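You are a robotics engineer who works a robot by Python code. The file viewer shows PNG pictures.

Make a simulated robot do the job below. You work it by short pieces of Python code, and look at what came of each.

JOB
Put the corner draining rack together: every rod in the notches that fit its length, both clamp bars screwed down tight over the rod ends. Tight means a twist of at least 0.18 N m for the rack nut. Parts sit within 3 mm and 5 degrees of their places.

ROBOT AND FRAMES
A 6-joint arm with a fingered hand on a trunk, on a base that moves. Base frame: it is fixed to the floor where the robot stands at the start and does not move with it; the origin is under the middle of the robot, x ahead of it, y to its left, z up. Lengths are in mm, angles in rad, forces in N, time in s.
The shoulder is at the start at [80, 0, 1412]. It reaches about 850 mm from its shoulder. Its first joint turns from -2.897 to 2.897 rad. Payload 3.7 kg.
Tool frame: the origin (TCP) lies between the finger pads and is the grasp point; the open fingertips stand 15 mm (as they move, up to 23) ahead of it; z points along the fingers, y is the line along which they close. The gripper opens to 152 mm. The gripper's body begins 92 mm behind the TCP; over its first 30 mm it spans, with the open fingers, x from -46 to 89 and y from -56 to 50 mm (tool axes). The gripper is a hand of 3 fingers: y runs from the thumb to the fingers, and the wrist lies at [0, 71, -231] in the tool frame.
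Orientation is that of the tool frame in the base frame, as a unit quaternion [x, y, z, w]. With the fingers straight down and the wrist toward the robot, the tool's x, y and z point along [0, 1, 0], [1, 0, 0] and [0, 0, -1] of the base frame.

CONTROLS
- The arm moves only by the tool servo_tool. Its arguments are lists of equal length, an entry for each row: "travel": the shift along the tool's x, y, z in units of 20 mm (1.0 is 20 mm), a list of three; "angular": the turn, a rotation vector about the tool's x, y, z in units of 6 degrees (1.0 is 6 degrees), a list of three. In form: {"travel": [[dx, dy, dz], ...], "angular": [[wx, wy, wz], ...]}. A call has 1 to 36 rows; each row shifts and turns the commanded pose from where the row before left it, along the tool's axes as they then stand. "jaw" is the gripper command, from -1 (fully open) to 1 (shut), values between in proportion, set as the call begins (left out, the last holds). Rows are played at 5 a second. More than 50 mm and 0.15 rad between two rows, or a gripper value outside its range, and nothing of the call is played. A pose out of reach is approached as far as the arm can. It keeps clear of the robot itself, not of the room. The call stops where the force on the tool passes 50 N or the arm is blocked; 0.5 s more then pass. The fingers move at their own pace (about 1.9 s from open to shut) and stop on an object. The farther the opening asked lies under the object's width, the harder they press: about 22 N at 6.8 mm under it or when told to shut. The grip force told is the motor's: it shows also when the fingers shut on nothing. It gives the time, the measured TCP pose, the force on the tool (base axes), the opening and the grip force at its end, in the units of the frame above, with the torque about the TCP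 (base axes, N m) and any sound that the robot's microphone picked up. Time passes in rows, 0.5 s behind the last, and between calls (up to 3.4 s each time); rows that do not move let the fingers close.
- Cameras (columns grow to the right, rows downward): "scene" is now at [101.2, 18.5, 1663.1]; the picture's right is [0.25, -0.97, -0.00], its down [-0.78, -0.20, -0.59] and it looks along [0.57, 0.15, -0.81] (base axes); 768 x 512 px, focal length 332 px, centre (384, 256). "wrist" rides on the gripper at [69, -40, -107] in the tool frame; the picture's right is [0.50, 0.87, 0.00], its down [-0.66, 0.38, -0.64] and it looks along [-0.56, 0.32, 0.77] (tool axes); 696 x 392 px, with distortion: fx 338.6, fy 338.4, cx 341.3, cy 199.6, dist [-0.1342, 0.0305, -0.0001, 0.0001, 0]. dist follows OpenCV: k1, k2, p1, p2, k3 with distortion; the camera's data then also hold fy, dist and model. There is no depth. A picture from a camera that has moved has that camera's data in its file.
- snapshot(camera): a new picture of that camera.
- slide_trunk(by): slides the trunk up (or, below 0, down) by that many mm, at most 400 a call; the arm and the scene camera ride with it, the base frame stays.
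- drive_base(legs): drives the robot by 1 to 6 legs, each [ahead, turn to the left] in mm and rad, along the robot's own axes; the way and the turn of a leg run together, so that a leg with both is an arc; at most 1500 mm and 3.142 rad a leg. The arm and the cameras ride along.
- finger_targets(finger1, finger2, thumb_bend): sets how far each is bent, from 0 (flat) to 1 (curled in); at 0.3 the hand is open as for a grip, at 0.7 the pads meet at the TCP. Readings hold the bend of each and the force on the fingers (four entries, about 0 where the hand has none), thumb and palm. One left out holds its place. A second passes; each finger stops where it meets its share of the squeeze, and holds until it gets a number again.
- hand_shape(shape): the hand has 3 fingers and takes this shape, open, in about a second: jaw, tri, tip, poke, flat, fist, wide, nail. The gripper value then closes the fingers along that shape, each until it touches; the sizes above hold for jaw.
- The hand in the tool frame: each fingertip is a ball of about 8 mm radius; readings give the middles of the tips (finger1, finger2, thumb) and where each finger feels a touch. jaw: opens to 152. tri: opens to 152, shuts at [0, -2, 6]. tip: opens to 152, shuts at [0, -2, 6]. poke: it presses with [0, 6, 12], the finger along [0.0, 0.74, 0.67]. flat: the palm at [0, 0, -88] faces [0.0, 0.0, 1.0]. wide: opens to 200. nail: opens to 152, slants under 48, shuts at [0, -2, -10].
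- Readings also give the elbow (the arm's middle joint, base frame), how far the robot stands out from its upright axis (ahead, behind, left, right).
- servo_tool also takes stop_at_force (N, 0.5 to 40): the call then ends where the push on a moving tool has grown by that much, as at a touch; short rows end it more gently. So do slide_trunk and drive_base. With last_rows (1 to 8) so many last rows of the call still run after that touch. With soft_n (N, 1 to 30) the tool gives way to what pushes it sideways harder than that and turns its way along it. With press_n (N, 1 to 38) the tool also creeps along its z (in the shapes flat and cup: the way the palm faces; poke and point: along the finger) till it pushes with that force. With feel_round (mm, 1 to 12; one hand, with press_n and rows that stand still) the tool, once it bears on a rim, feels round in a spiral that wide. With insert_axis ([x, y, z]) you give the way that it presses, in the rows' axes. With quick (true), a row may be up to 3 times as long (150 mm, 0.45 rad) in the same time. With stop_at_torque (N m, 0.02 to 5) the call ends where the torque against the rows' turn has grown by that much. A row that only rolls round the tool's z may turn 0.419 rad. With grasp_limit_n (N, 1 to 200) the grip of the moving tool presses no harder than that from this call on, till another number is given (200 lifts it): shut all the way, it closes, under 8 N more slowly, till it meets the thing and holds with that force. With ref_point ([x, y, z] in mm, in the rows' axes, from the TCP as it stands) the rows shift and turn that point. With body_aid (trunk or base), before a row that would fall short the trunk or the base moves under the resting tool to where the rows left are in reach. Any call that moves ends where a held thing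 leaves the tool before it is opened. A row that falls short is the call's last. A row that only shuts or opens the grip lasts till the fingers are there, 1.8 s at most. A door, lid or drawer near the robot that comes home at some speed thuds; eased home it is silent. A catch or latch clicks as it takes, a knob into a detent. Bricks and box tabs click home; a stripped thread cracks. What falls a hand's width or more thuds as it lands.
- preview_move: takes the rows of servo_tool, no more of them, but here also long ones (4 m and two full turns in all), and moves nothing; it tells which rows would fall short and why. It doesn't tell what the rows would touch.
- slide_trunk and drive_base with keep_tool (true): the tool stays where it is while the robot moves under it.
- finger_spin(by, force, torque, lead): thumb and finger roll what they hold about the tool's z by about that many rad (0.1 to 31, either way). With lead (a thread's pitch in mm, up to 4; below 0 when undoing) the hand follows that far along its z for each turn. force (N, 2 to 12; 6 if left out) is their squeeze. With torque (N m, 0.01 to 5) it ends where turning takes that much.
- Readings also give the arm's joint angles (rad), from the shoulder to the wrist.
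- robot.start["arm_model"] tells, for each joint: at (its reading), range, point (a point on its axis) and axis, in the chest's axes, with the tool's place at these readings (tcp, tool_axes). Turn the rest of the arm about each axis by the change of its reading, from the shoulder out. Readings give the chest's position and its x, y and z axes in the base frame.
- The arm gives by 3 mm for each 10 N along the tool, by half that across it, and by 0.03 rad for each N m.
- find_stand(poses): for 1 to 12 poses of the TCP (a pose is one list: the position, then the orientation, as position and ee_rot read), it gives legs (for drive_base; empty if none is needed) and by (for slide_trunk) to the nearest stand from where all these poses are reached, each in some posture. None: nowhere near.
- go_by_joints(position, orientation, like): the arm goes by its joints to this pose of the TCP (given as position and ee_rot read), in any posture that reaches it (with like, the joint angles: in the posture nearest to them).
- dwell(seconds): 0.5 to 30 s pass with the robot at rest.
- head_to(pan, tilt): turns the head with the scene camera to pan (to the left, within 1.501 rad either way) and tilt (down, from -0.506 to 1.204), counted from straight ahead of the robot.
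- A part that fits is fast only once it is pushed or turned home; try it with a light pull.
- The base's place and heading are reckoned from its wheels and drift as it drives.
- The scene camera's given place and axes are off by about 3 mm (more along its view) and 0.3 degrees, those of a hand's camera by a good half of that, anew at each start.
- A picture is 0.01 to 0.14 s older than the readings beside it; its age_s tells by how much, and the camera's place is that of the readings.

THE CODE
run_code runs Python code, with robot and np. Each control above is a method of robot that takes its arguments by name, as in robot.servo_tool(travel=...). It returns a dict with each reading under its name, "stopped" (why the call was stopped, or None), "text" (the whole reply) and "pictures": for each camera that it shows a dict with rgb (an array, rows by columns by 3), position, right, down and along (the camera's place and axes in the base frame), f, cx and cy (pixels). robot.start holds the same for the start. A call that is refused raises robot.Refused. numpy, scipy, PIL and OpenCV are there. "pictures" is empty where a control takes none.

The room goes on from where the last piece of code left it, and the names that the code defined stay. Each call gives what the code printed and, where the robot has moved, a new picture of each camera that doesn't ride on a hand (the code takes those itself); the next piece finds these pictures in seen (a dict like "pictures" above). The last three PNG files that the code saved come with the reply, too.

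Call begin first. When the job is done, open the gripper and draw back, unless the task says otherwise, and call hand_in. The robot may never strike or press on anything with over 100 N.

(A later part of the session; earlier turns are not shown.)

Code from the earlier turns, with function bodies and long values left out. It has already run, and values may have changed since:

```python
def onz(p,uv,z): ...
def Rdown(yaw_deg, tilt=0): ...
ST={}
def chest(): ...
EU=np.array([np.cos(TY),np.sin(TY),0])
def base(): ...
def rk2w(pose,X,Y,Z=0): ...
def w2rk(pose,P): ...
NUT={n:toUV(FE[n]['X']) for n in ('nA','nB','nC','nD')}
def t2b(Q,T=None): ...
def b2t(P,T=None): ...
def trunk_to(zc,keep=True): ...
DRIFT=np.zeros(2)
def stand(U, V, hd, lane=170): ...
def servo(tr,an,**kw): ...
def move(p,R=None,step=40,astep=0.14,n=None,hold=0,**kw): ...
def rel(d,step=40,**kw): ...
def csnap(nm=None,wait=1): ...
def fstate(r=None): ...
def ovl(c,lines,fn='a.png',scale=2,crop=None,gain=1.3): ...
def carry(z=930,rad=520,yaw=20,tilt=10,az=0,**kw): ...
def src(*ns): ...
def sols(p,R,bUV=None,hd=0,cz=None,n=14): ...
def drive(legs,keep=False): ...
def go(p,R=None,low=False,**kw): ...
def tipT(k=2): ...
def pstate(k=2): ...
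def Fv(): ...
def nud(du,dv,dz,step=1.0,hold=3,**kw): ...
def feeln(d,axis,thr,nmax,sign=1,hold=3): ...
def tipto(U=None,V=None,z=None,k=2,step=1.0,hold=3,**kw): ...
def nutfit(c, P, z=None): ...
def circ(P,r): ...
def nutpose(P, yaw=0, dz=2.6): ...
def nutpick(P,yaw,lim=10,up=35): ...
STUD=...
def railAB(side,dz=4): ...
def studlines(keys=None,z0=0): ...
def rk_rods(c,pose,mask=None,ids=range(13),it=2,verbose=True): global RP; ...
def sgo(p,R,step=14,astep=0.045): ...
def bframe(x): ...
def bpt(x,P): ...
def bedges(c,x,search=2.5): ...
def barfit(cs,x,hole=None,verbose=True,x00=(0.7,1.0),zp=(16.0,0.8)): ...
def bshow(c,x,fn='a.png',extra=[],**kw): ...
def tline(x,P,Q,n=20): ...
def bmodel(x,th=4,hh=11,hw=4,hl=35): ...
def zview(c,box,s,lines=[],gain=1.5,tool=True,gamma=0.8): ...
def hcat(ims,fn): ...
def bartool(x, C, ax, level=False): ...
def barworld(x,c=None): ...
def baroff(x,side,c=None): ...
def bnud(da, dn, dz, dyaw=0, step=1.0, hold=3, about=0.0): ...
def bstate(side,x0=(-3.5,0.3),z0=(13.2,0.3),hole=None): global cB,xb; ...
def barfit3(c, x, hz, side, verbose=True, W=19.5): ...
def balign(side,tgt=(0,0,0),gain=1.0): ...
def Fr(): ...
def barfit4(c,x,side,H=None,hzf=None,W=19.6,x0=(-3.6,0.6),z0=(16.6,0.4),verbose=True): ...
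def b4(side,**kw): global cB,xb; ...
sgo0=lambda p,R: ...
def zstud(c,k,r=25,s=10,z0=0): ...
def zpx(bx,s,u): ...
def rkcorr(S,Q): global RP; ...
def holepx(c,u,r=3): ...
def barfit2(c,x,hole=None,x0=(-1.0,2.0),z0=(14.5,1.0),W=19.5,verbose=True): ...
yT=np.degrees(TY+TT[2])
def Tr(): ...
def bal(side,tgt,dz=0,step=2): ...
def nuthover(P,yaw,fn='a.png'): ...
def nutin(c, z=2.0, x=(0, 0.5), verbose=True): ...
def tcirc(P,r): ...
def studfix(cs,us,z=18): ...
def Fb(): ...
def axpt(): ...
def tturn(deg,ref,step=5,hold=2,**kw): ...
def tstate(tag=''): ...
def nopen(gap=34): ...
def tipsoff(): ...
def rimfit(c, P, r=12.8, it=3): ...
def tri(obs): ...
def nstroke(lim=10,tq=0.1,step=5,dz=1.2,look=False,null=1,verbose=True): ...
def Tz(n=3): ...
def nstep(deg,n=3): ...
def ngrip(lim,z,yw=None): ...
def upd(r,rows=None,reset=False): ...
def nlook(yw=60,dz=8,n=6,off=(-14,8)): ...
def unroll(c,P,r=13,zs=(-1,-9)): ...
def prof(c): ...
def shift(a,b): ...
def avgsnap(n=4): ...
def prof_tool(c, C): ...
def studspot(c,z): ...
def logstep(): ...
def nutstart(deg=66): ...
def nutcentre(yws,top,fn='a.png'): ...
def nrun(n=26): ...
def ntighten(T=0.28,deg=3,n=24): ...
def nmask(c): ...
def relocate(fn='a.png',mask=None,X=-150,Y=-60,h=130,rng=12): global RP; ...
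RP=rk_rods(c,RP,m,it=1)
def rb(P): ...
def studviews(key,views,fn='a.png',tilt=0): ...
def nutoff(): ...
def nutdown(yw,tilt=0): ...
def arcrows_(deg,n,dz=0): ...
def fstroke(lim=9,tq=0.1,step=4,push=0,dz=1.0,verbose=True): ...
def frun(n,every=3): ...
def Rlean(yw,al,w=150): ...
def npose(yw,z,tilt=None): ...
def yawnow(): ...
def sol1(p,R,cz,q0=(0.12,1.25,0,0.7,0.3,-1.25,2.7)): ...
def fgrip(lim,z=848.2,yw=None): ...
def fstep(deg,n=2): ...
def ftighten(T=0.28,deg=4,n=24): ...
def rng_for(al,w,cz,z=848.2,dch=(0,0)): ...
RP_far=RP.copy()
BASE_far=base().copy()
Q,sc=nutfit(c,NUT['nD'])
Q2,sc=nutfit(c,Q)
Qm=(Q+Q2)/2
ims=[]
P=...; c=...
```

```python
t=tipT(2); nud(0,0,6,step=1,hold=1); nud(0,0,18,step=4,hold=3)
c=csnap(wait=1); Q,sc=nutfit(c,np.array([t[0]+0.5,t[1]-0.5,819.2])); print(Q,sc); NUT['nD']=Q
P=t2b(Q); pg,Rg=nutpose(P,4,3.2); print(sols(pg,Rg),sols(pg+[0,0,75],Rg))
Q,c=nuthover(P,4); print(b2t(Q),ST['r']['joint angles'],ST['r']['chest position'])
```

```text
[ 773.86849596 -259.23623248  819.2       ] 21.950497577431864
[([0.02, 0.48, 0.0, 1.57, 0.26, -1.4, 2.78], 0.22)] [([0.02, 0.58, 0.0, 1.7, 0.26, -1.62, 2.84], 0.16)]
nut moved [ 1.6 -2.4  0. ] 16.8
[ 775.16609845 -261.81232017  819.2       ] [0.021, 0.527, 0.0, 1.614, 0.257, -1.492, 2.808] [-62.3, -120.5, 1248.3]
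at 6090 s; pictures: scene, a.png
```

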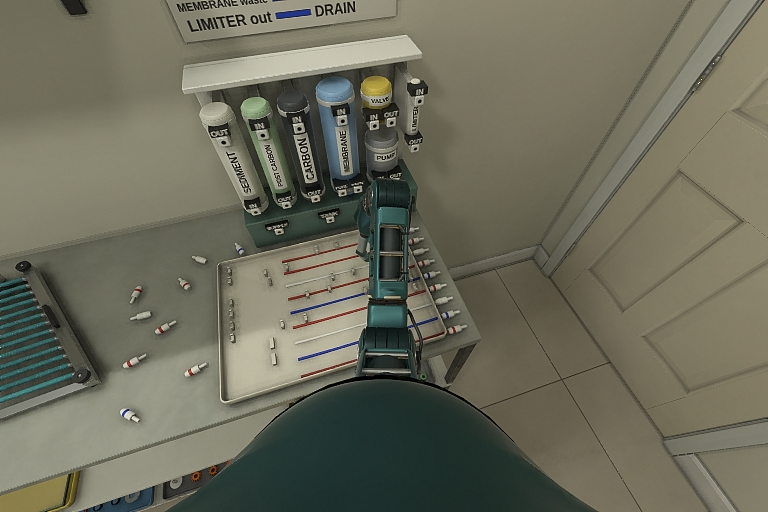

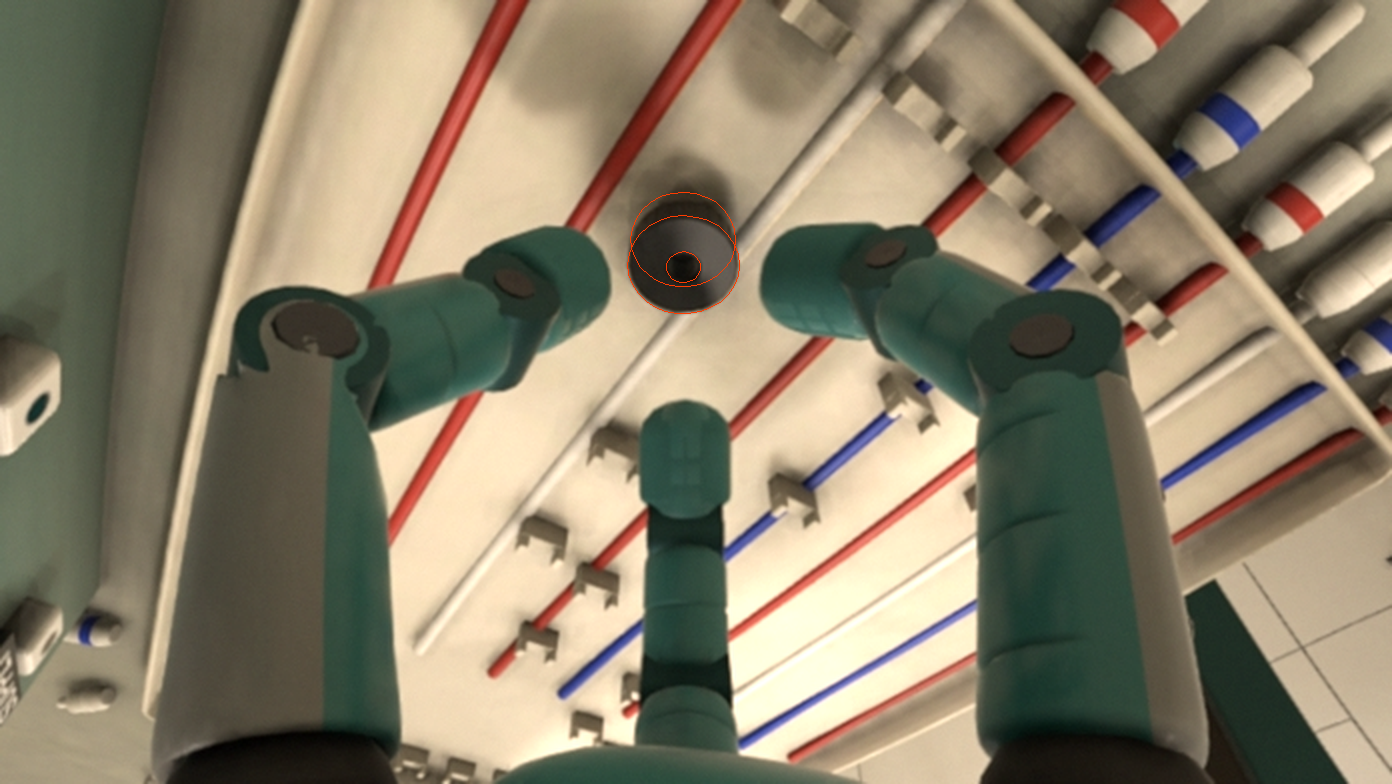

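```python
ok=nutpick(Q,4,lim=10); print(ok,ST['npick'],ST['npick'][1]-ST['npick'][0])
c=csnap(wait=1); zt=float(ST['npick'][1][2]-ST['npick'][0][2]); NI=nutin(c,z=zt)
zview(c,(280,110,400,230),6,[tcirc(NI,13),tcirc(NI,4),tcirc(NI+[0,0,13],13)],gain=1.6).save('a.png'); print(tipsoff())
```

```text
z 819.3 F [0.23, -0.17, 0.35] T [-0.01, 0.0, -0.04] gap 35.5 ff 0.1 [0.1, 0.3, 0.0, 0.1, 0.1, 0.0] [[22.0, 13.1, 6.1], [-21.4, 13.0, 6.2], [-0.5, -26.0, 5.5]] None  []
dz [-0.7 -0.  -3.1]
z 819.6 F [0.19, 0.03, 0.1] T [-0.02, 0.03, -0.01] gap 22.7 ff 10.5 [8.3, 8.5, 0.1, 0.0, 8.4, 0.0] [[15.8, 9.0, 5.8], [-16.7, 10.1, 5.7], [0.4, -17.3, 5.1]] [[11.7, 5.6, 6.6], [-11.7, 8.6, 5.8], [-0.7, -12.6, 5.3]]  []
z 855.0 F [0.21, -0.18, -0.02] T [0.02, -0.04, 0.02] gap 22.7 ff 9.9 [8.3, 8.4, 0.0, 0.0, 8.3, 0.1] [[15.8, 9.0, 5.8], [-16.7, 10.1, 5.7], [0.4, -17.3, 5.1]] [[11.0, 5.4, 6.3], [-11.3, 8.1, 5.9], [-1.6, -11.3, 5.2]]  []
True (array([ 516.70081953, -216.12822573,  818.63293743]), array([ 515.66654954, -216.18139523,  818.98623901])) [-1.03426999 -0.05316951  0.35330157]
nut in hand [-0.5   1.6   0.35] 29.6
[-0.76750693  1.03166667]
at 6109 s; pictures: scene, a.png
```

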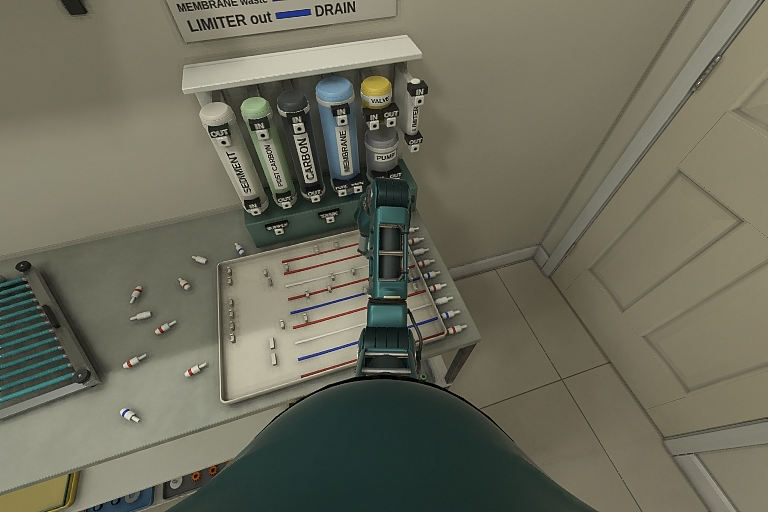

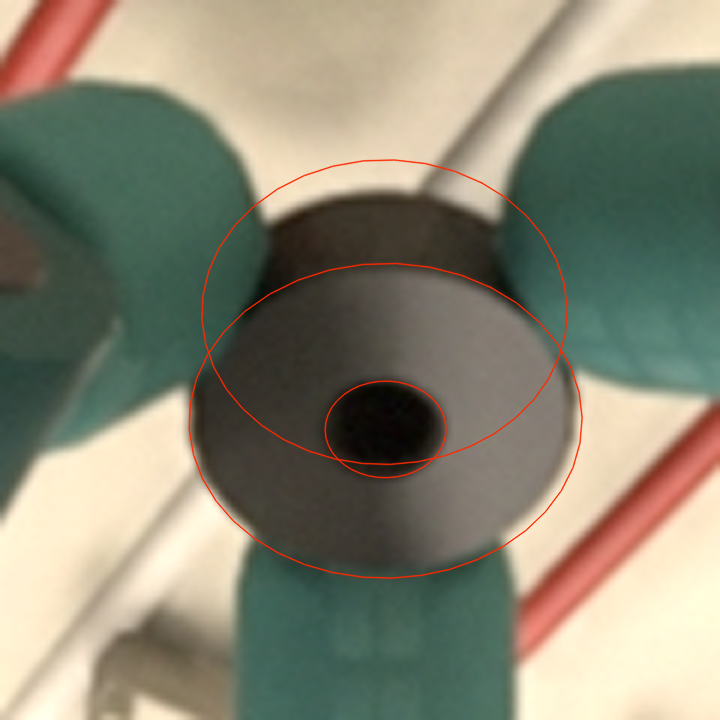

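```python
NM=NI+[0,0,8]
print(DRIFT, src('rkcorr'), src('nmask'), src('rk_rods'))
rel([0,0,900-ST['p'][2]],step=15)
p=ST['p']-100*EU*[1,1,0]; go(p,step=20)
carry(step=25)
stand(195,630,0.0); fstate()
```

```text
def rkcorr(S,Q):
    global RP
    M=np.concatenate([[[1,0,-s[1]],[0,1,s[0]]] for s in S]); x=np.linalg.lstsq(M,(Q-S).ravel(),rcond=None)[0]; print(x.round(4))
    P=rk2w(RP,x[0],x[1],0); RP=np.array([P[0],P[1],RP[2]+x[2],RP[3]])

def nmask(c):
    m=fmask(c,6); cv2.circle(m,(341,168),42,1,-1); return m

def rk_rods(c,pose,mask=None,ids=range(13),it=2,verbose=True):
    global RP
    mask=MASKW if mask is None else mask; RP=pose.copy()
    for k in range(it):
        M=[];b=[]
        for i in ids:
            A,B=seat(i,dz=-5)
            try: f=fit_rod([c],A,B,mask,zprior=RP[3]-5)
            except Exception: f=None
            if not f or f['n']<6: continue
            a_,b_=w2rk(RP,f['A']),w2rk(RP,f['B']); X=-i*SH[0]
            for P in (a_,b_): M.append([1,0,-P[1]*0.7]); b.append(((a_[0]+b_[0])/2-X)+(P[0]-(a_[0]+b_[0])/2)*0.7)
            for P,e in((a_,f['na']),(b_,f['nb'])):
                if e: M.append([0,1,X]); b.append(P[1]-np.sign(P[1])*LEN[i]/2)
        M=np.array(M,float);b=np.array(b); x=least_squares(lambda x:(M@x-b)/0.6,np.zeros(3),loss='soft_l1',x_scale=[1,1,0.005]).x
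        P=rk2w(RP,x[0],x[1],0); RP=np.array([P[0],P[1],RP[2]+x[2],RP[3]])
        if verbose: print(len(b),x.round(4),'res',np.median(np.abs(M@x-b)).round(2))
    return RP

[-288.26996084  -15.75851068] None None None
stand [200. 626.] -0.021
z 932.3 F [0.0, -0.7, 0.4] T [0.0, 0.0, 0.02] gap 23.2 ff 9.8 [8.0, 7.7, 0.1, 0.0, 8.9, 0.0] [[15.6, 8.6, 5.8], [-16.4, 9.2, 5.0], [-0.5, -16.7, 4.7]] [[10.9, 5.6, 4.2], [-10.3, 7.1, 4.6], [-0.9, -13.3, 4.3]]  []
at 6132 s; pictures: scene
```

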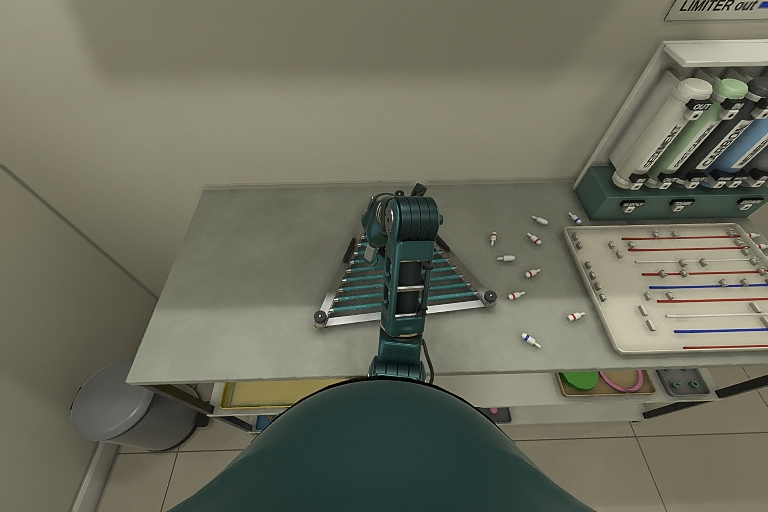

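```python
s=seen['scene']
Ps=[onz(s,np.array(u),845.8) for u in ((320.5,315.5),(491,295.5))]
print([w2rk(RP,P).round(1) for P in Ps],STUD['LN'],STUD['RN'])
rkcorr(np.array([STUD['LN'][:2],STUD['RN'][:2]]),np.array([w2rk(RP,P)[:2] for P in Ps])); print(RP,RP-RP_far)
c,m=relocate()
```

```text
[array([-342.9,  187.5,   18.9]), array([-341.3, -190.6,   18.9])] [-320.4  188.    18. ] [-320.4 -188.    18. ]
[-2.17088e+01 -1.51400e-01  4.40000e-03]
[5.86577803e+02 6.61161688e+02 2.31037037e-01 8.26870694e+02] [-2.11194467e+01 -5.02632492e+00  4.36352685e-03  0.00000000e+00]
at 6135 s; pictures: scene, a.png
```

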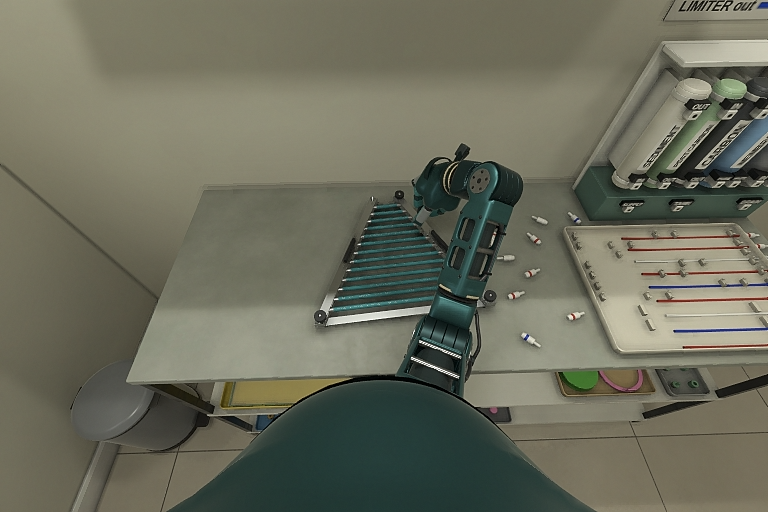

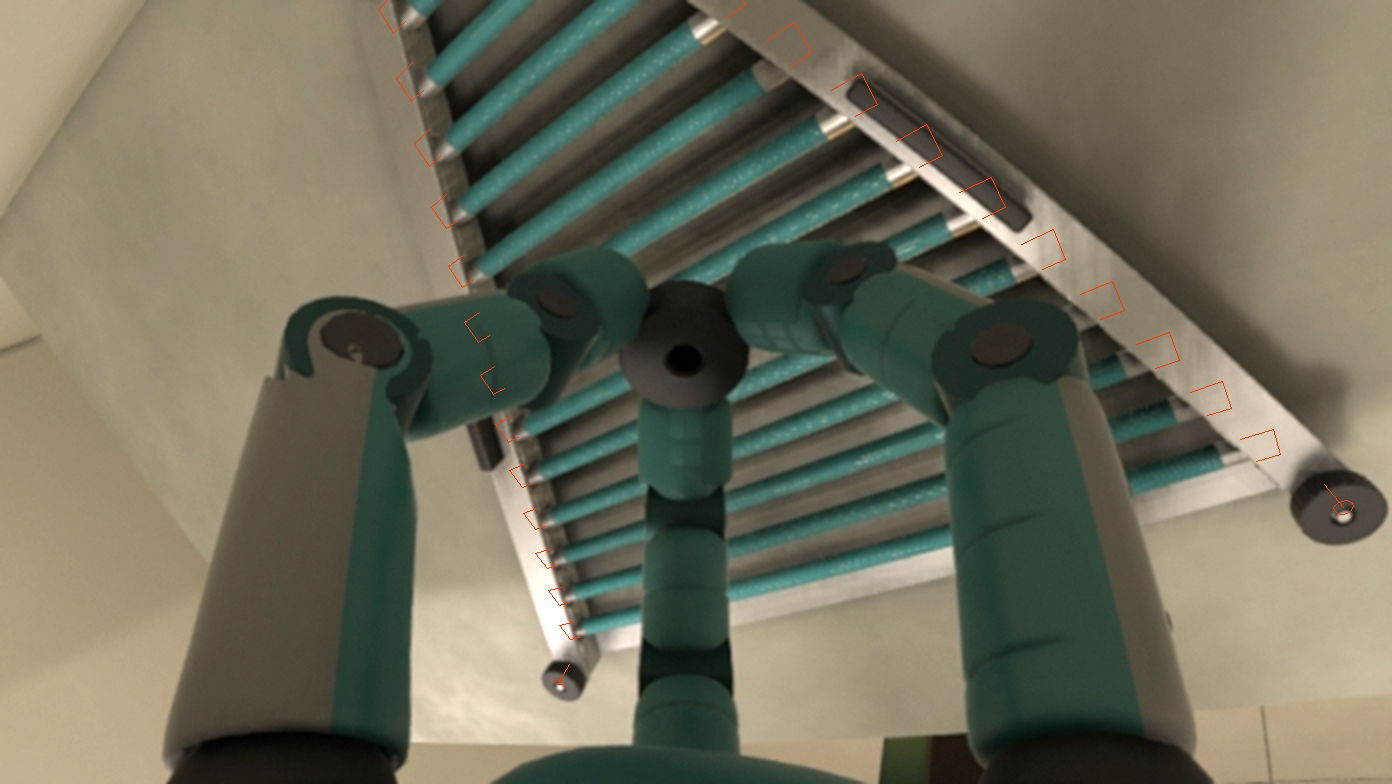

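```python
Ps=[onz(c,np.array(u)/2-0.25,RP[3]+19.5) for u in ((560,688),(1343,517))]
print([w2rk(RP,P).round(1) for P in Ps])
rkcorr(np.array([STUD['LN'][:2],STUD['RN'][:2]]),np.array([w2rk(RP,P)[:2] for P in Ps])); print(RP)
RPs=RP.copy(); rk_rods(c,RP,m); print(RP,RP-RPs)
b=base(); print('base in rack frame now',w2rk(RP,[b[0],b[1],0])[:2],b[2]-RP[2],'before',w2rk(RP_far,[BASE_far[0],BASE_far[1],0])[:2],BASE_far[2]-RP_far[2])
```

```text
[array([-324. ,  189.3,   19.5]), array([-323. , -186.8,   19.5])]
[-3.1162e+00  2.1765e+00  2.8000e-03]
[5.83046023e+02 6.62566835e+02 2.33875135e-01 8.26870694e+02]
34 [4.967e-01 6.944e-01 4.000e-04] res 0.46
34 [0.0012 0.0026 0.    ] res 0.46
[5.83368803e+02 6.63360291e+02 2.34302976e-01 8.26870694e+02] [3.22780486e-01 7.93456019e-01 4.27841403e-04 0.00000000e+00]
base in rack frame now [-741.79095746  106.15827988] -0.1323029763165116 before [-718.59119977  104.06842326] -0.12367350973648021
at 6135 s; pictures: none, as the robot has not moved
```

```python
b=base(); a=b[2]
go([b[0]+650*np.cos(a),b[1]+650*np.sin(a),935],Rdown(np.degrees(a)+22,10),step=25)
r=drive([[23,0]]); b=base(); print(w2rk(RP,[b[0],b[1],0])[:2],b[2]-RP[2])
trunk_to(1090); print(ST['r']['joint angles']); fstate()
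cch,Ach=chest(); S=rk2w(RP,*STUD['LF'][:2],19.5)
for al,w in ((0,90),(3.5,90),(5,75),(6,90)):
    o=rng_for(al,w,1090); print(al,w,o[0] if o else None,[x for x in o if x[1]>=0.6][-1:] )
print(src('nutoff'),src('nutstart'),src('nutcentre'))
```

```text
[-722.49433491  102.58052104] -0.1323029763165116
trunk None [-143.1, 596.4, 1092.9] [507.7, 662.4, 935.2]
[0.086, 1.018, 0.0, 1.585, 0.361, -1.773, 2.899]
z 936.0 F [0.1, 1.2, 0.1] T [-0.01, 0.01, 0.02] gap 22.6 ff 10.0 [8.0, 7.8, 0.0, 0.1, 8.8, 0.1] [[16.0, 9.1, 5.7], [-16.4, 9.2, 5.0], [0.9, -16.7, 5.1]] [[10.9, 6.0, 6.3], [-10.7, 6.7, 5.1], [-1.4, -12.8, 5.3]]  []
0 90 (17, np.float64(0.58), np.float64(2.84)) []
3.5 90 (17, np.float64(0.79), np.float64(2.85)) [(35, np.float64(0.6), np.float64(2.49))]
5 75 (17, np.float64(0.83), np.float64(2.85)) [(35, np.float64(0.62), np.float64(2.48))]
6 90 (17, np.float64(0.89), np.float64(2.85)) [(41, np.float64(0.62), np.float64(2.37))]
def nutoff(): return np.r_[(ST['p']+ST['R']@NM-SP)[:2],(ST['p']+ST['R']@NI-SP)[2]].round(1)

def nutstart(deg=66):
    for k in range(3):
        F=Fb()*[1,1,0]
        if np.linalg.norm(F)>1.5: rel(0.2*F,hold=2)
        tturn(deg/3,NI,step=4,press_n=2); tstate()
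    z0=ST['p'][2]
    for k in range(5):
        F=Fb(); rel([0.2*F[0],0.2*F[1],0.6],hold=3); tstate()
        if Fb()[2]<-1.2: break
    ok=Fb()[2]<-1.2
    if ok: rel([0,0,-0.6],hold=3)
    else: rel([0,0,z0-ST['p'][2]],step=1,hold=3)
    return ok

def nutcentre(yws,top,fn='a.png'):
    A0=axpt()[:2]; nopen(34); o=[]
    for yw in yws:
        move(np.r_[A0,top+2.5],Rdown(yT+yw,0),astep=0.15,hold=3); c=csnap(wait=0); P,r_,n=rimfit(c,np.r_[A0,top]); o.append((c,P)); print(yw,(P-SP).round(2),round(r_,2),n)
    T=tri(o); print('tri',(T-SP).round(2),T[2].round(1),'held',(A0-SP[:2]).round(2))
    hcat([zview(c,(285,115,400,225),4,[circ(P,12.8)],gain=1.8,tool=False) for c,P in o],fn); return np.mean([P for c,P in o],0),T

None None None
at 6140 s; pictures: scene
```

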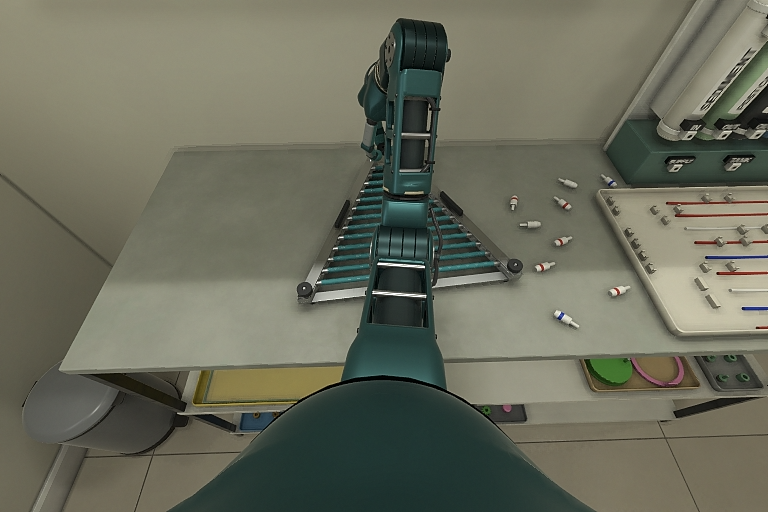

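```python
r=drive([[4,0]]); b=base(); print(w2rk(RP,[b[0],b[1],0])[:2],b[2]-RP[2])
S=rk2w(RP,*STUD['LF'][:2],19.5); R=Rdown(yT+20,4)
go(S-R@np.array([8,-4.6,70.]),R,step=20); print(ST['r']['joint angles'])
cs=studviews('LF',[(18,(8,-4.6,32)),(34,(8,-4.6,32)),(24,(10,-5.8,28))],tilt=4)
```

```text
[-718.26418494  103.93544953] -0.13330297631651158
[-0.009, 1.251, 0.0, 0.934, 0.251, -1.456, 2.845]
[339.7 119.8] (311, 91, 367, 147) [-0.017, 1.178, 0.0, 0.946, 0.222, -1.389, 2.871] False
[342.1 120.1] (314, 92, 370, 148) [0.024, 1.23, 0.0, 0.829, 0.429, -1.417, 2.581] False
[341.2 121.4] (313, 93, 369, 149) [0.0, 1.18, 0.0, 0.927, 0.305, -1.395, 2.759] False
at 6150 s; pictures: scene, a.png
```

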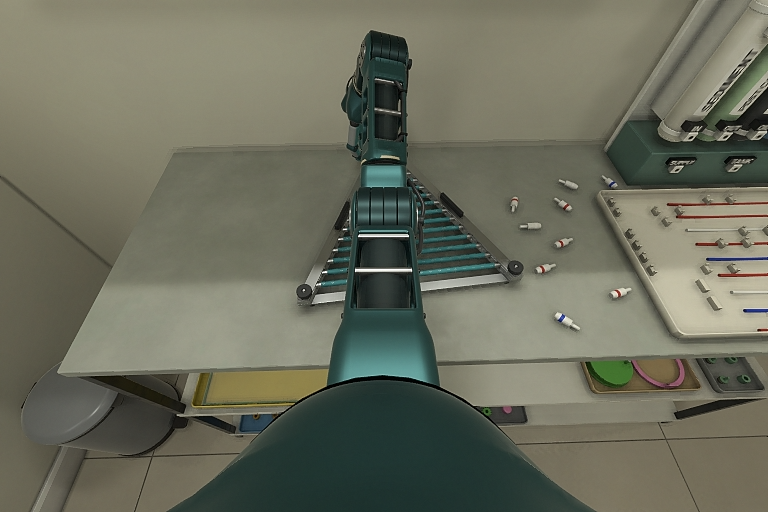

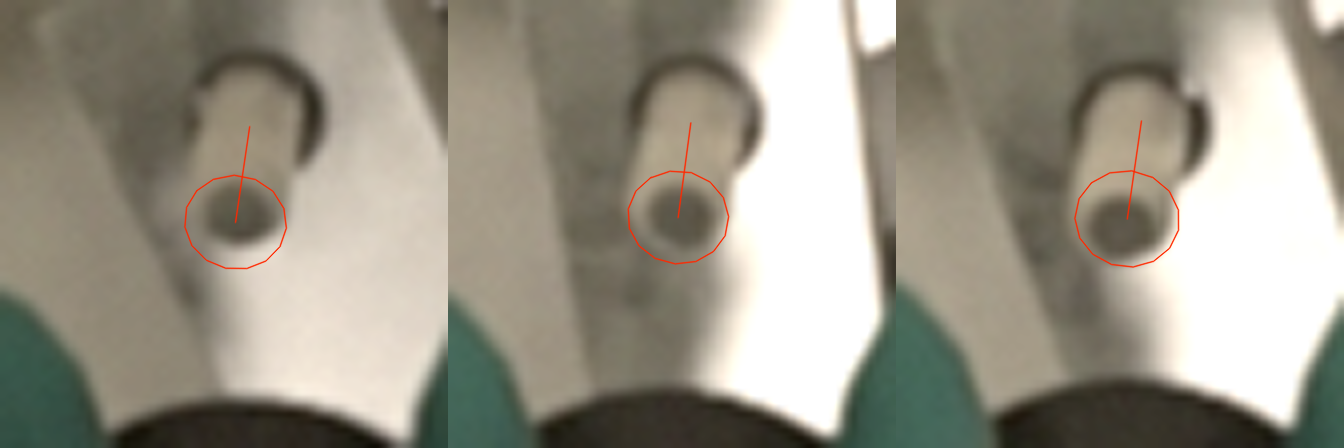

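```python
SP=studfix(cs,[(240,216),(682-448,216),(1124-896,226)],z=19.5); print(SP)
NI=nutin(cs[-1],z=0.35); NM=NI+[0,0,8]; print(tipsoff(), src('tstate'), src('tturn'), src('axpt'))
for yw in (18,24,30,34,38):
    R=Rdown(yT+yw,3.5); p=np.r_[(SP-R@NM)[:2],SP[2]+4]; cch,Ach=chest(); print(yw,sol1(p,R,cch[2]))
```

```text
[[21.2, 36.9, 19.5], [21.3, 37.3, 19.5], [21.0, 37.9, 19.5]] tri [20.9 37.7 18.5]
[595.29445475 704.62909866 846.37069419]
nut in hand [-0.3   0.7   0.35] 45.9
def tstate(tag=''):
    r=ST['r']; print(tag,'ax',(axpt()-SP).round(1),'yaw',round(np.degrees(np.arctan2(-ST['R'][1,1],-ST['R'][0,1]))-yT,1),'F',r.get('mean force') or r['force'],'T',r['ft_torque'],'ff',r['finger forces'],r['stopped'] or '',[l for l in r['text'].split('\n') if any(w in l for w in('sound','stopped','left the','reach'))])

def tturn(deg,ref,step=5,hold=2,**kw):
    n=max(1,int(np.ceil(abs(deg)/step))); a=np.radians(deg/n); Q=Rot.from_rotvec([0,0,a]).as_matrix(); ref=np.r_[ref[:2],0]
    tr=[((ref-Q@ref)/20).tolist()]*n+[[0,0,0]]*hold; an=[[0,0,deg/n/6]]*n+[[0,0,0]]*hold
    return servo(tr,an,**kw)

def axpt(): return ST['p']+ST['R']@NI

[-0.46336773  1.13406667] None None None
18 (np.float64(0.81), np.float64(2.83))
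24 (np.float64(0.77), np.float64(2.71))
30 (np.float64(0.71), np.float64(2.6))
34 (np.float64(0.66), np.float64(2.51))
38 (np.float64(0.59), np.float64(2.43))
at 6150 s; pictures: none, as the robot has not moved
```

```python
NI=np.array([-0.4,0.9,0.35]); NM=NI+[0,0,8]
E=nutdown(30,3.5); print(E,nutoff(),ST['r']['chest position'],ST['r']['joint angles'])
```

```text
[ 0.2 -0.  17.1] [0.023, 1.251, 0.0, 0.721, 0.394, -1.314, 2.606]
[-0.3  0.1 14.1] [-0.16 -0.02 -0.01]
[-0.1  0.1 10.9] [ 0.07 -0.27  0.12]
[0.2 0.  9.3] [-0.85 -1.47  0.02]
[-0.1  0.1  8.4] [-0.39 -1.09  0.27]
[ 0.2 -0.8  6.4] [-0.26  0.    0.08]
[ 0.1 -1.3  5.5] [0.99 0.49 0.11]
[-0.2 -0.6  4.3] [ 3.27  1.04 -0.52]
[ 0.3 -0.2  4. ] [ 1.93  0.44 -1.12]
[0.7 0.1 3.1] [ 1.01  0.2  -0.38]
[1.  0.2 2.4] [ 0.44 -0.23  1.94]
z 850.0 F [0.44, -0.23, 1.94] T [-0.04, 0.03, 0.0] gap 21.3 ff 9.9 [6.8, 6.0, 0.0, 0.1, 7.9, 0.0] [[12.4, 8.5, 5.1], [-13.8, 8.3, 4.1], [-0.8, -14.8, 3.8]] [[10.9, 5.6, 5.1], [-10.4, 6.8, 4.1], [0.4, -11.7, 3.4]]  []
[ 1.3525 -0.2225] [1.  0.3 2.6] [-140.0, 597.3, 1092.6] [0.021, 1.234, 0.0, 0.707, 0.396, -1.286, 2.595]
at 6174 s; pictures: scene, a.png
```

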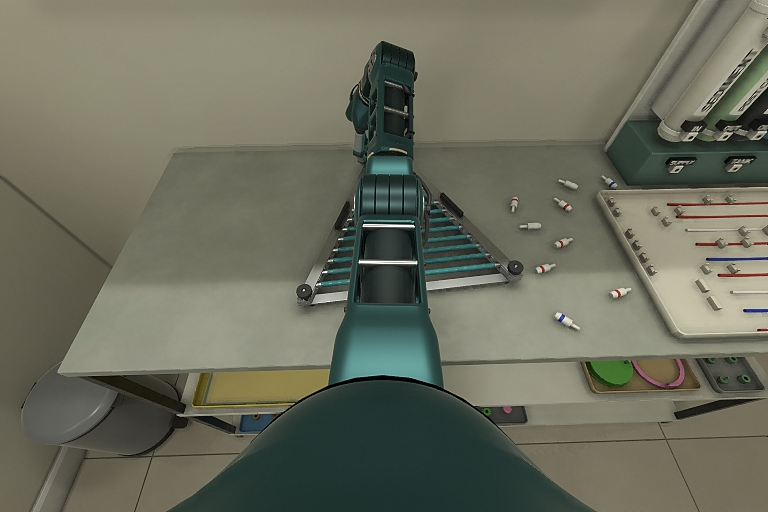

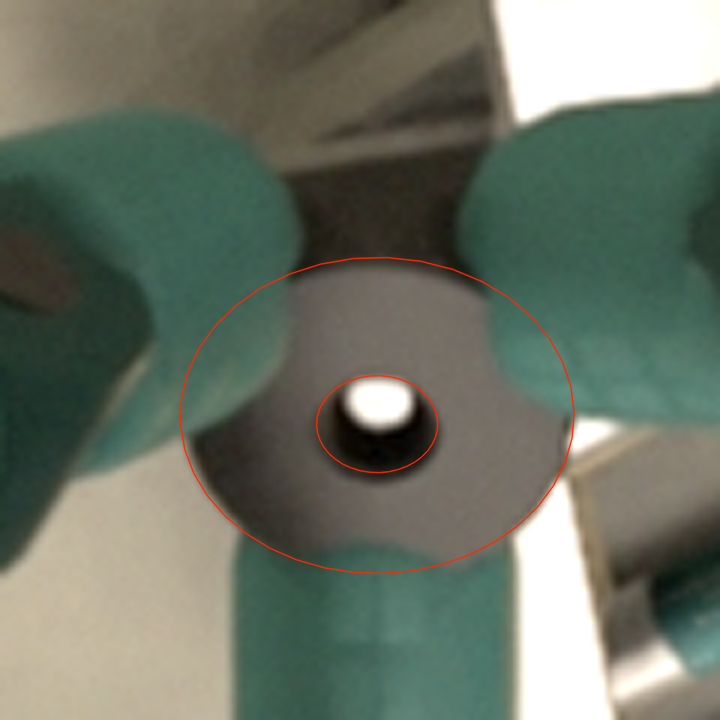

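```python
NS={'AX':(ST['p']+ST['R']@NM)[:2].copy(),'top':850.2,'turned':0.,'y0':37,'y1':13,'pitch':1.0,'zmin':848.5,'tilt':4,'w':90}
print(NS['AX']-SP[:2],yawnow())
for k in range(2):
    ya=yawnow(); deg=(ya-13)/(2-k); tr,an=arcrows_(deg,3,0.2); r=servo(tr+[[0,0,0]]*3,an+[[0,0,0]]*3,stop_at_torque=0.15); NS['turned']+=ya-yawnow(); tstate()
    F=Fb()
    if np.linalg.norm(F[:2])>1.5: rel(0.2*F*[1,1,0],hold=2)
print(ST['r']['joint angles'])
c=csnap(wait=0); zview(c,(280,110,400,230),6,[tcirc(NI,13),tcirc(NI,4)],gain=1.4).save('a.png'); fstate()
```

```text
[1.01848492 0.3174937 ] 30.077915810786607
 ax [0.4 0.2 2.6] yaw 21.4 F [0.82, 0.89, 2.81] T [-0.02, 0.05, 0.05] ff [6.6, 6.0, 0.0, 0.1, 8.0, 0.0]  []
 ax [ 0.5 -0.1  3.1] yaw 13.0 F [1.42, 0.38, 2.92] T [-0.03, 0.04, 0.04] ff [6.6, 5.5, 0.0, 0.0, 8.2, 0.0]  []
[-0.019, 1.182, 0.0, 0.826, 0.162, -1.265, 2.927]
z 850.3 F [1.42, 0.38, 2.92] T [-0.03, 0.04, 0.04] gap 21.4 ff 10.2 [6.6, 5.5, 0.0, 0.0, 8.2, 0.0] [[13.1, 8.5, 4.1], [-13.8, 8.3, 4.1], [-0.8, -14.8, 3.8]] [[10.9, 5.8, 4.3], [-11.8, 7.6, 4.3], [0.3, -12.2, 3.7]]  []
at 6177 s; pictures: scene, a.png
```

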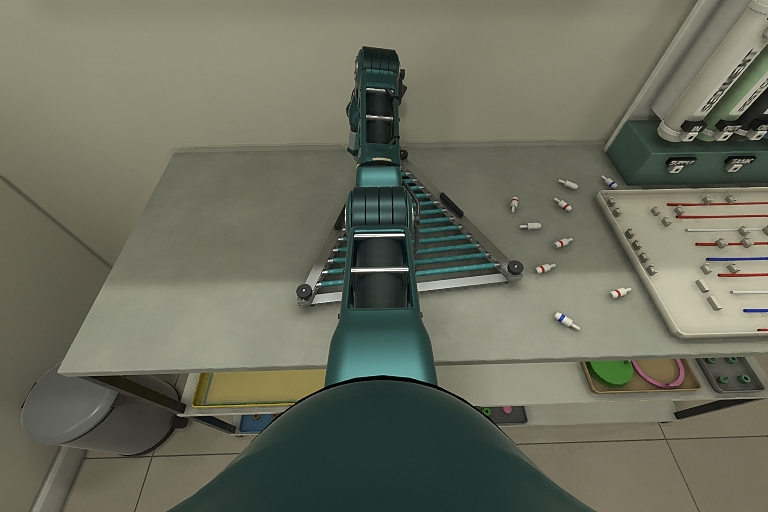

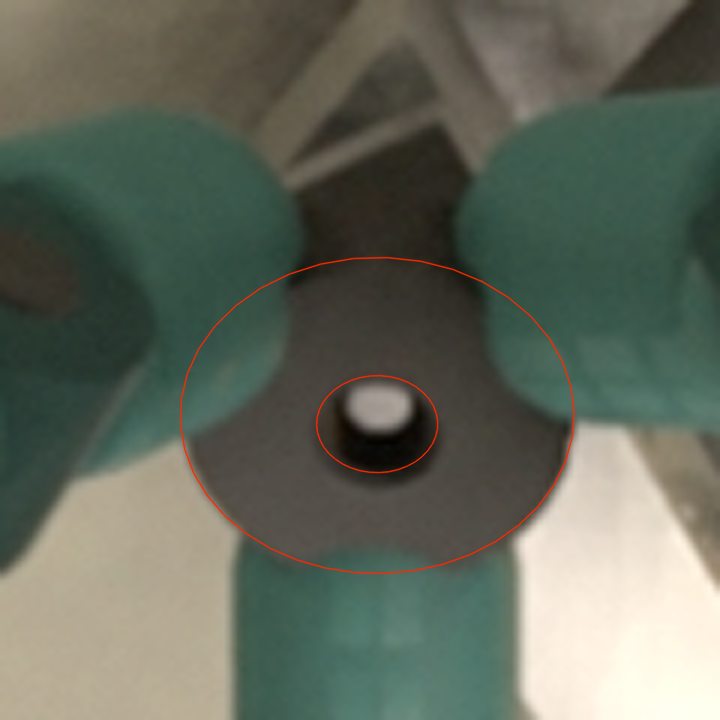

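```python
rel([0,0,0.6],hold=2); nopen(33); fstate()
o=[]
for yw in (13,25,36):
    p,R=npose(yw,853); move(p,R,astep=0.1,hold=3); c=csnap(wait=0); P,r_,n=rimfit(c,np.r_[NS['AX'],850.2]); o.append((c,P)); print(yw,(P[:2]-NS['AX']).round(2),round(r_,2),n,ST['r']['joint angles'],Fb())
hcat([zview(c,(285,115,400,225),4,[circ(P,12.8)],gain=1.5,tool=False) for c,P in o],'a.png')
```

```text
z 851.2 F [0.53, -0.12, -0.23] T [-0.02, -0.03, -0.01] gap 32.3 ff 0.0 [0.1, 0.0, 0.1, 0.0, 0.0, 0.0] [[20.9, 12.0, 6.3], [-21.3, 12.5, 6.4], [-0.6, -24.9, 5.6]] None  []
13 [-1.07 -0.27] 12.9 25 [-0.021, 1.169, 0.0, 0.86, 0.162, -1.278, 2.93] [-0.11  0.18 -0.41]
25 [-0.71  0.02] 12.81 26 [0.012, 1.203, 0.0, 0.785, 0.337, -1.292, 2.695] [-0.02  0.46  0.18]
36 [-0.71 -0.37] 12.87 24 [0.037, 1.26, 0.0, 0.656, 0.475, -1.306, 2.475] [-0.05  0.23 -0.16]
at 6184 s; pictures: scene, a.png
```

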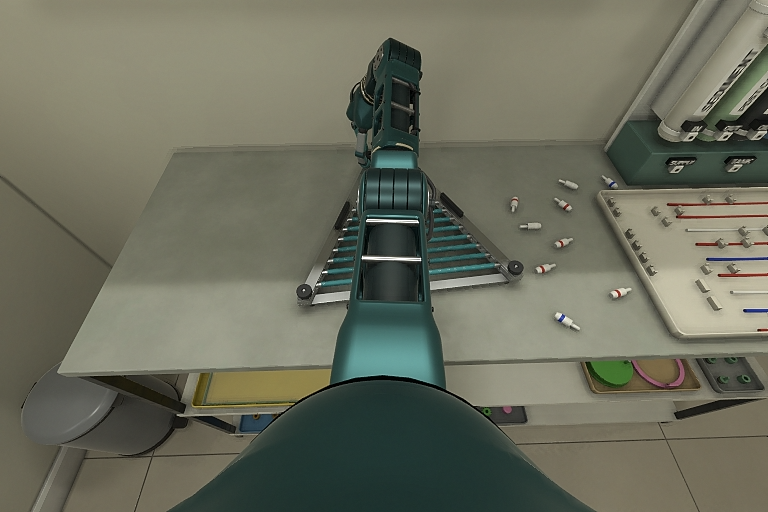

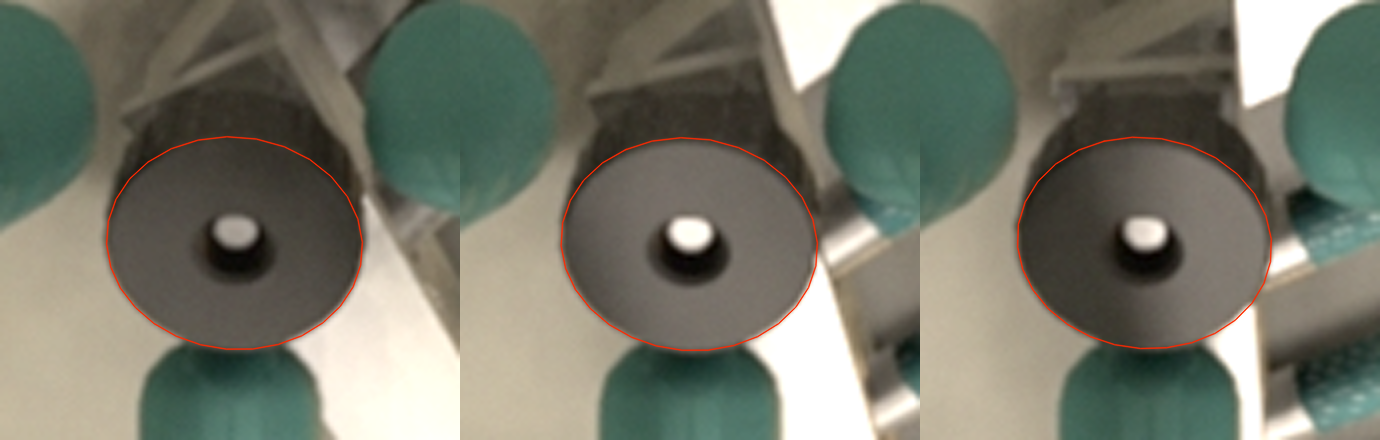

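```python
NS['AX']=NS['AX']+[-0.6,-0.15]; NS['y0']=36; NS['tilt']=5
for k in range(4): fstroke(push=1.0,tq=0.14)
z0=ST['p'][2]
for k in range(4):
    F=Fb(); rel([0.2*F[0],0.2*F[1],0.6],hold=3); print(ST['p'][2].round(1),Fb())
    if Fb()[2]<-1.5: break
rel([0,0,-0.6],hold=2); fstate(); print(ST['r']['chest position'])
```

```text
turned 23 40 z 850.7 F0 [ 0.6 -0.3 -0.1] F [0.2 0.  0.7] Tz 0.01 ff [6.4 5.5 6.5] gap 22.0 elb 0.899 []
turned 23 63 z 851.1 F0 [1.5 0.6 0.2] F [ 1.6 -0.4  0.7] Tz 0.02 ff [8.1 7.  9.2] gap 19.4 elb 0.892 []
turned 23 86 z 850.2 F0 [0.1 0.2 0.3] F [0.6 0.8 1.5] Tz 0.03 ff [8.  8.1 8.6] gap 22.2 elb 0.901 []
turned 23 109 z 851.1 F0 [1.2 1.5 0.4] F [0.3 0.3 1.2] Tz 0.03 ff [ 9.3  7.7 10.4] gap 20.3 elb 0.904 []
851.2 [0.26 0.26 0.51]
851.5 [ 0.26  0.   -0.14]
851.2 [-0.05  0.01 -0.23]
851.2 [-0.33 -0.18 -0.19]
z 851.2 F [-0.87, -0.41, 0.13] T [-0.01, 0.05, 0.06] gap 19.9 ff 8.7 [9.0, 7.6, 0.0, 0.0, 9.5, 0.0] [[16.0, 8.6, 5.6], [-16.7, 9.4, 5.9], [0.1, -19.0, 6.1]] [[10.5, 7.5, 6.5], [-11.9, 5.6, 7.3], [0.2, -13.4, 6.1]]  []
[-138.5, 597.9, 1093.0]
at 6234 s; pictures: scene
```

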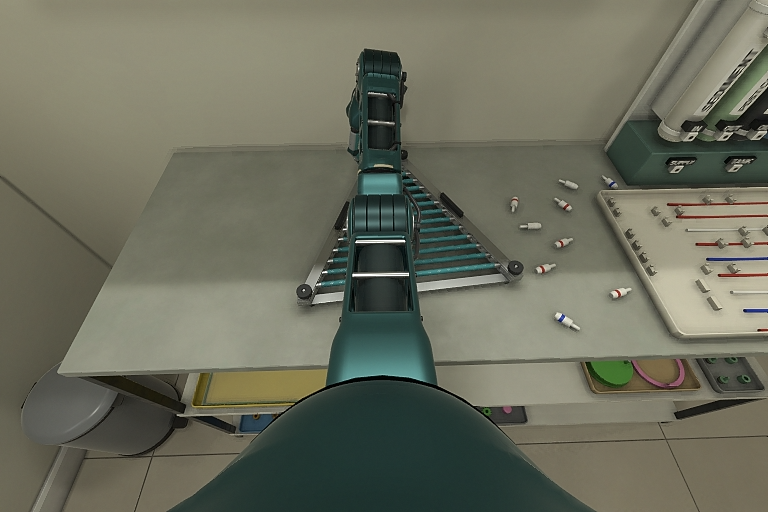

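```python
z0=ST['p'][2]
for k in range(4):
    nud(0,0,0.9,hold=4); print(ST['p'][2].round(1),Fb(),ST['r']['fingertips'])
    if Fb()[2]<-1.5: break
c=csnap(wait=0); zview(c,(280,110,400,230),6,[],gain=1.4).save('a.png')
nud(0,0,z0-ST['p'][2],hold=3); fstate()
```

```text
851.1 [-1.06 -0.21 -1.63] [[16.0, 8.6, 5.6], [-15.3, 8.4, 7.3], [0.1, -19.0, 6.1]]
z 851.2 F [-1.37, -0.4, -0.81] T [-0.04, 0.02, 0.05] gap 18.7 ff 9.0 [8.8, 7.6, 0.0, 0.1, 9.1, 0.1] [[16.0, 8.6, 5.6], [-15.3, 8.4, 7.3], [-0.1, -18.4, 7.3]] [[11.4, 7.6, 5.7], [-11.3, 5.9, 7.6], [0.8, -13.0, 6.0]]  []
at 6237 s; pictures: scene, a.png
```

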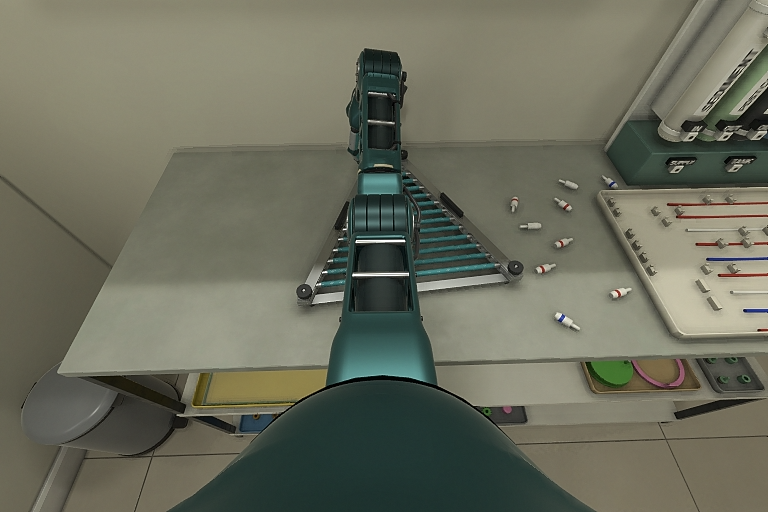

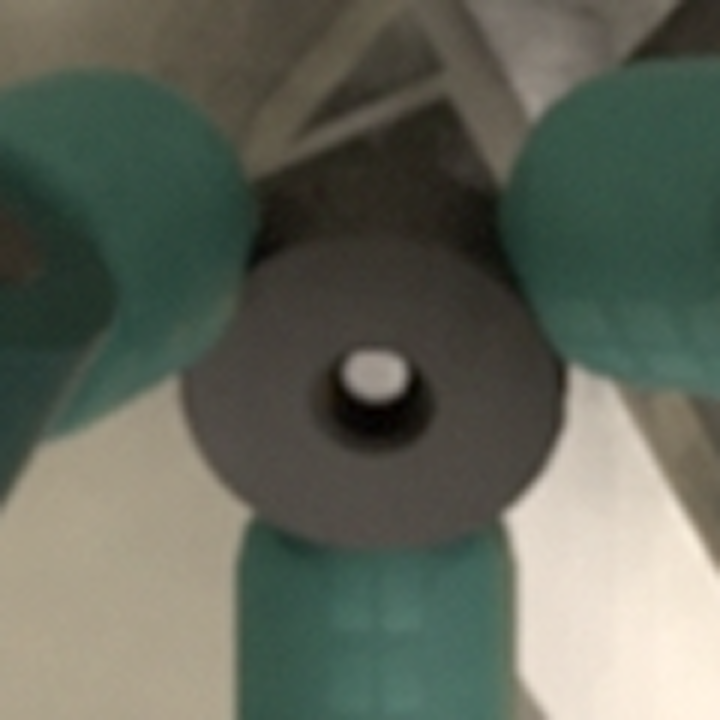

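```python
NS['y0']=40; NS['tilt']=6
print(frun(12,every=3)); print(NS['turned'],NS['top'],ST['r']['chest position'])
```

```text
turned 26 135 z 851.3 F0 [ 0.6  0.5 -0.1] F [ 0.3  0.1 -0.1] Tz 0.02 ff [7.3 7.1 7.8] gap 22.9 elb 0.951 []
turned 27 215 z 850.5 F0 [-0.2 -0.2  0.1] F [-0.4  1.1 -0.2] Tz 0.02 ff [5.2 5.2 4.9] gap 22.8 elb 0.942 []
turned 27 296 z 850.9 F0 [0.6 0.6 0.3] F [-0.9  1.5  0.2] Tz 0.02 ff [7.2 8.9 8.3] gap 21.1 elb 0.934 []
turned 27 376 z 850.2 F0 [-0.2 -0.3 -0.4] F [-0.7 -0.3 -0. ] Tz 0.06 ff [6.4 5.9 5.3] gap 22.7 elb 0.942 []
False
429.40143480139386 849.0547784942412 [-138.8, 597.9, 1093.0]
at 6343 s; pictures: scene
```

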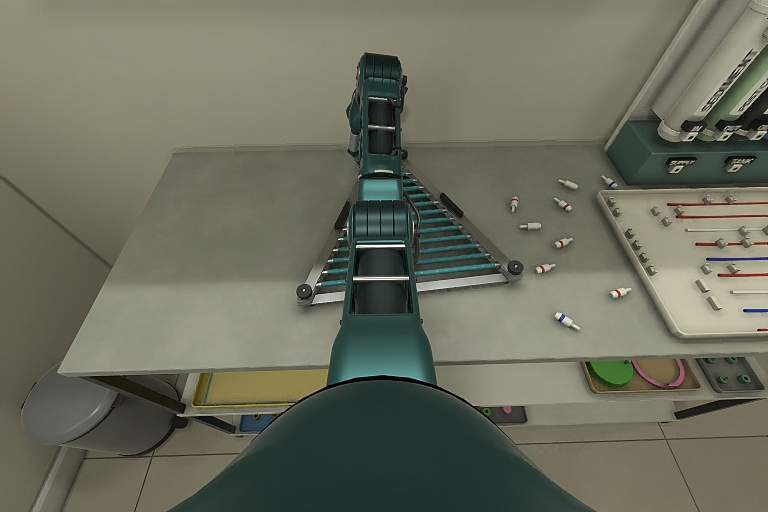

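```python
print(frun(14,every=4)); print(NS['turned'],NS['top'],ST['r']['chest position'])
nopen(33); o2=[]
for yw in (13,25,36):
    p,R=npose(yw,NS['top']+2.8); move(p,R,astep=0.1,hold=3); c=csnap(wait=0); P,r_,n=rimfit(c,np.r_[NS['AX'],NS['top']]); o2.append((c,P)); print(yw,(P[:2]-NS['AX']).round(2),round(r_,2),n,Fb())
hcat([zview(c,(285,115,400,225),4,[circ(P,12.8)],gain=1.5,tool=False) for c,P in o2],'a.png')
```

```text
turned 26 456 z 849.9 F0 [-1.2 -1.7 -0. ] F [-0.9 -1.3 -0.1] Tz 0.05 ff [6.6 5.8 5.8] gap 22.8 elb 0.937 []
turned 27 563 z 849.2 F0 [-1.  -1.1  0.2] F [-0.2 -0.1 -0.3] Tz 0.04 ff [5.5 4.6 4.2] gap 23.3 elb 0.948 []
turned 27 670 z 849.6 F0 [ 0.6  1.1 -0.3] F [-0.3 -0.4  0.3] Tz 0.03 ff [8.  7.6 8.3] gap 22.4 elb 0.939 []
turned 27 778 z 848.8 F0 [-1.   0.2 -0.1] F [-0.8 -1.1  0.2] Tz 0.0 ff [6.9 4.5 5.8] gap 23.1 elb 0.927 []
False
804.2962729452992 848.0134039438416 [-139.5, 597.2, 1092.7]
13 [-0.13 -0.1 ] 12.91 24 [-0.33  0.14  0.35]
25 [-0.18 -0.76] 12.8 25 [ 0.09  0.11 -0.06]
36 [ 0.77 -0.97] 12.78 25 [ 0.    0.24 -0.48]
at 6477 s; pictures: scene, a.png
```

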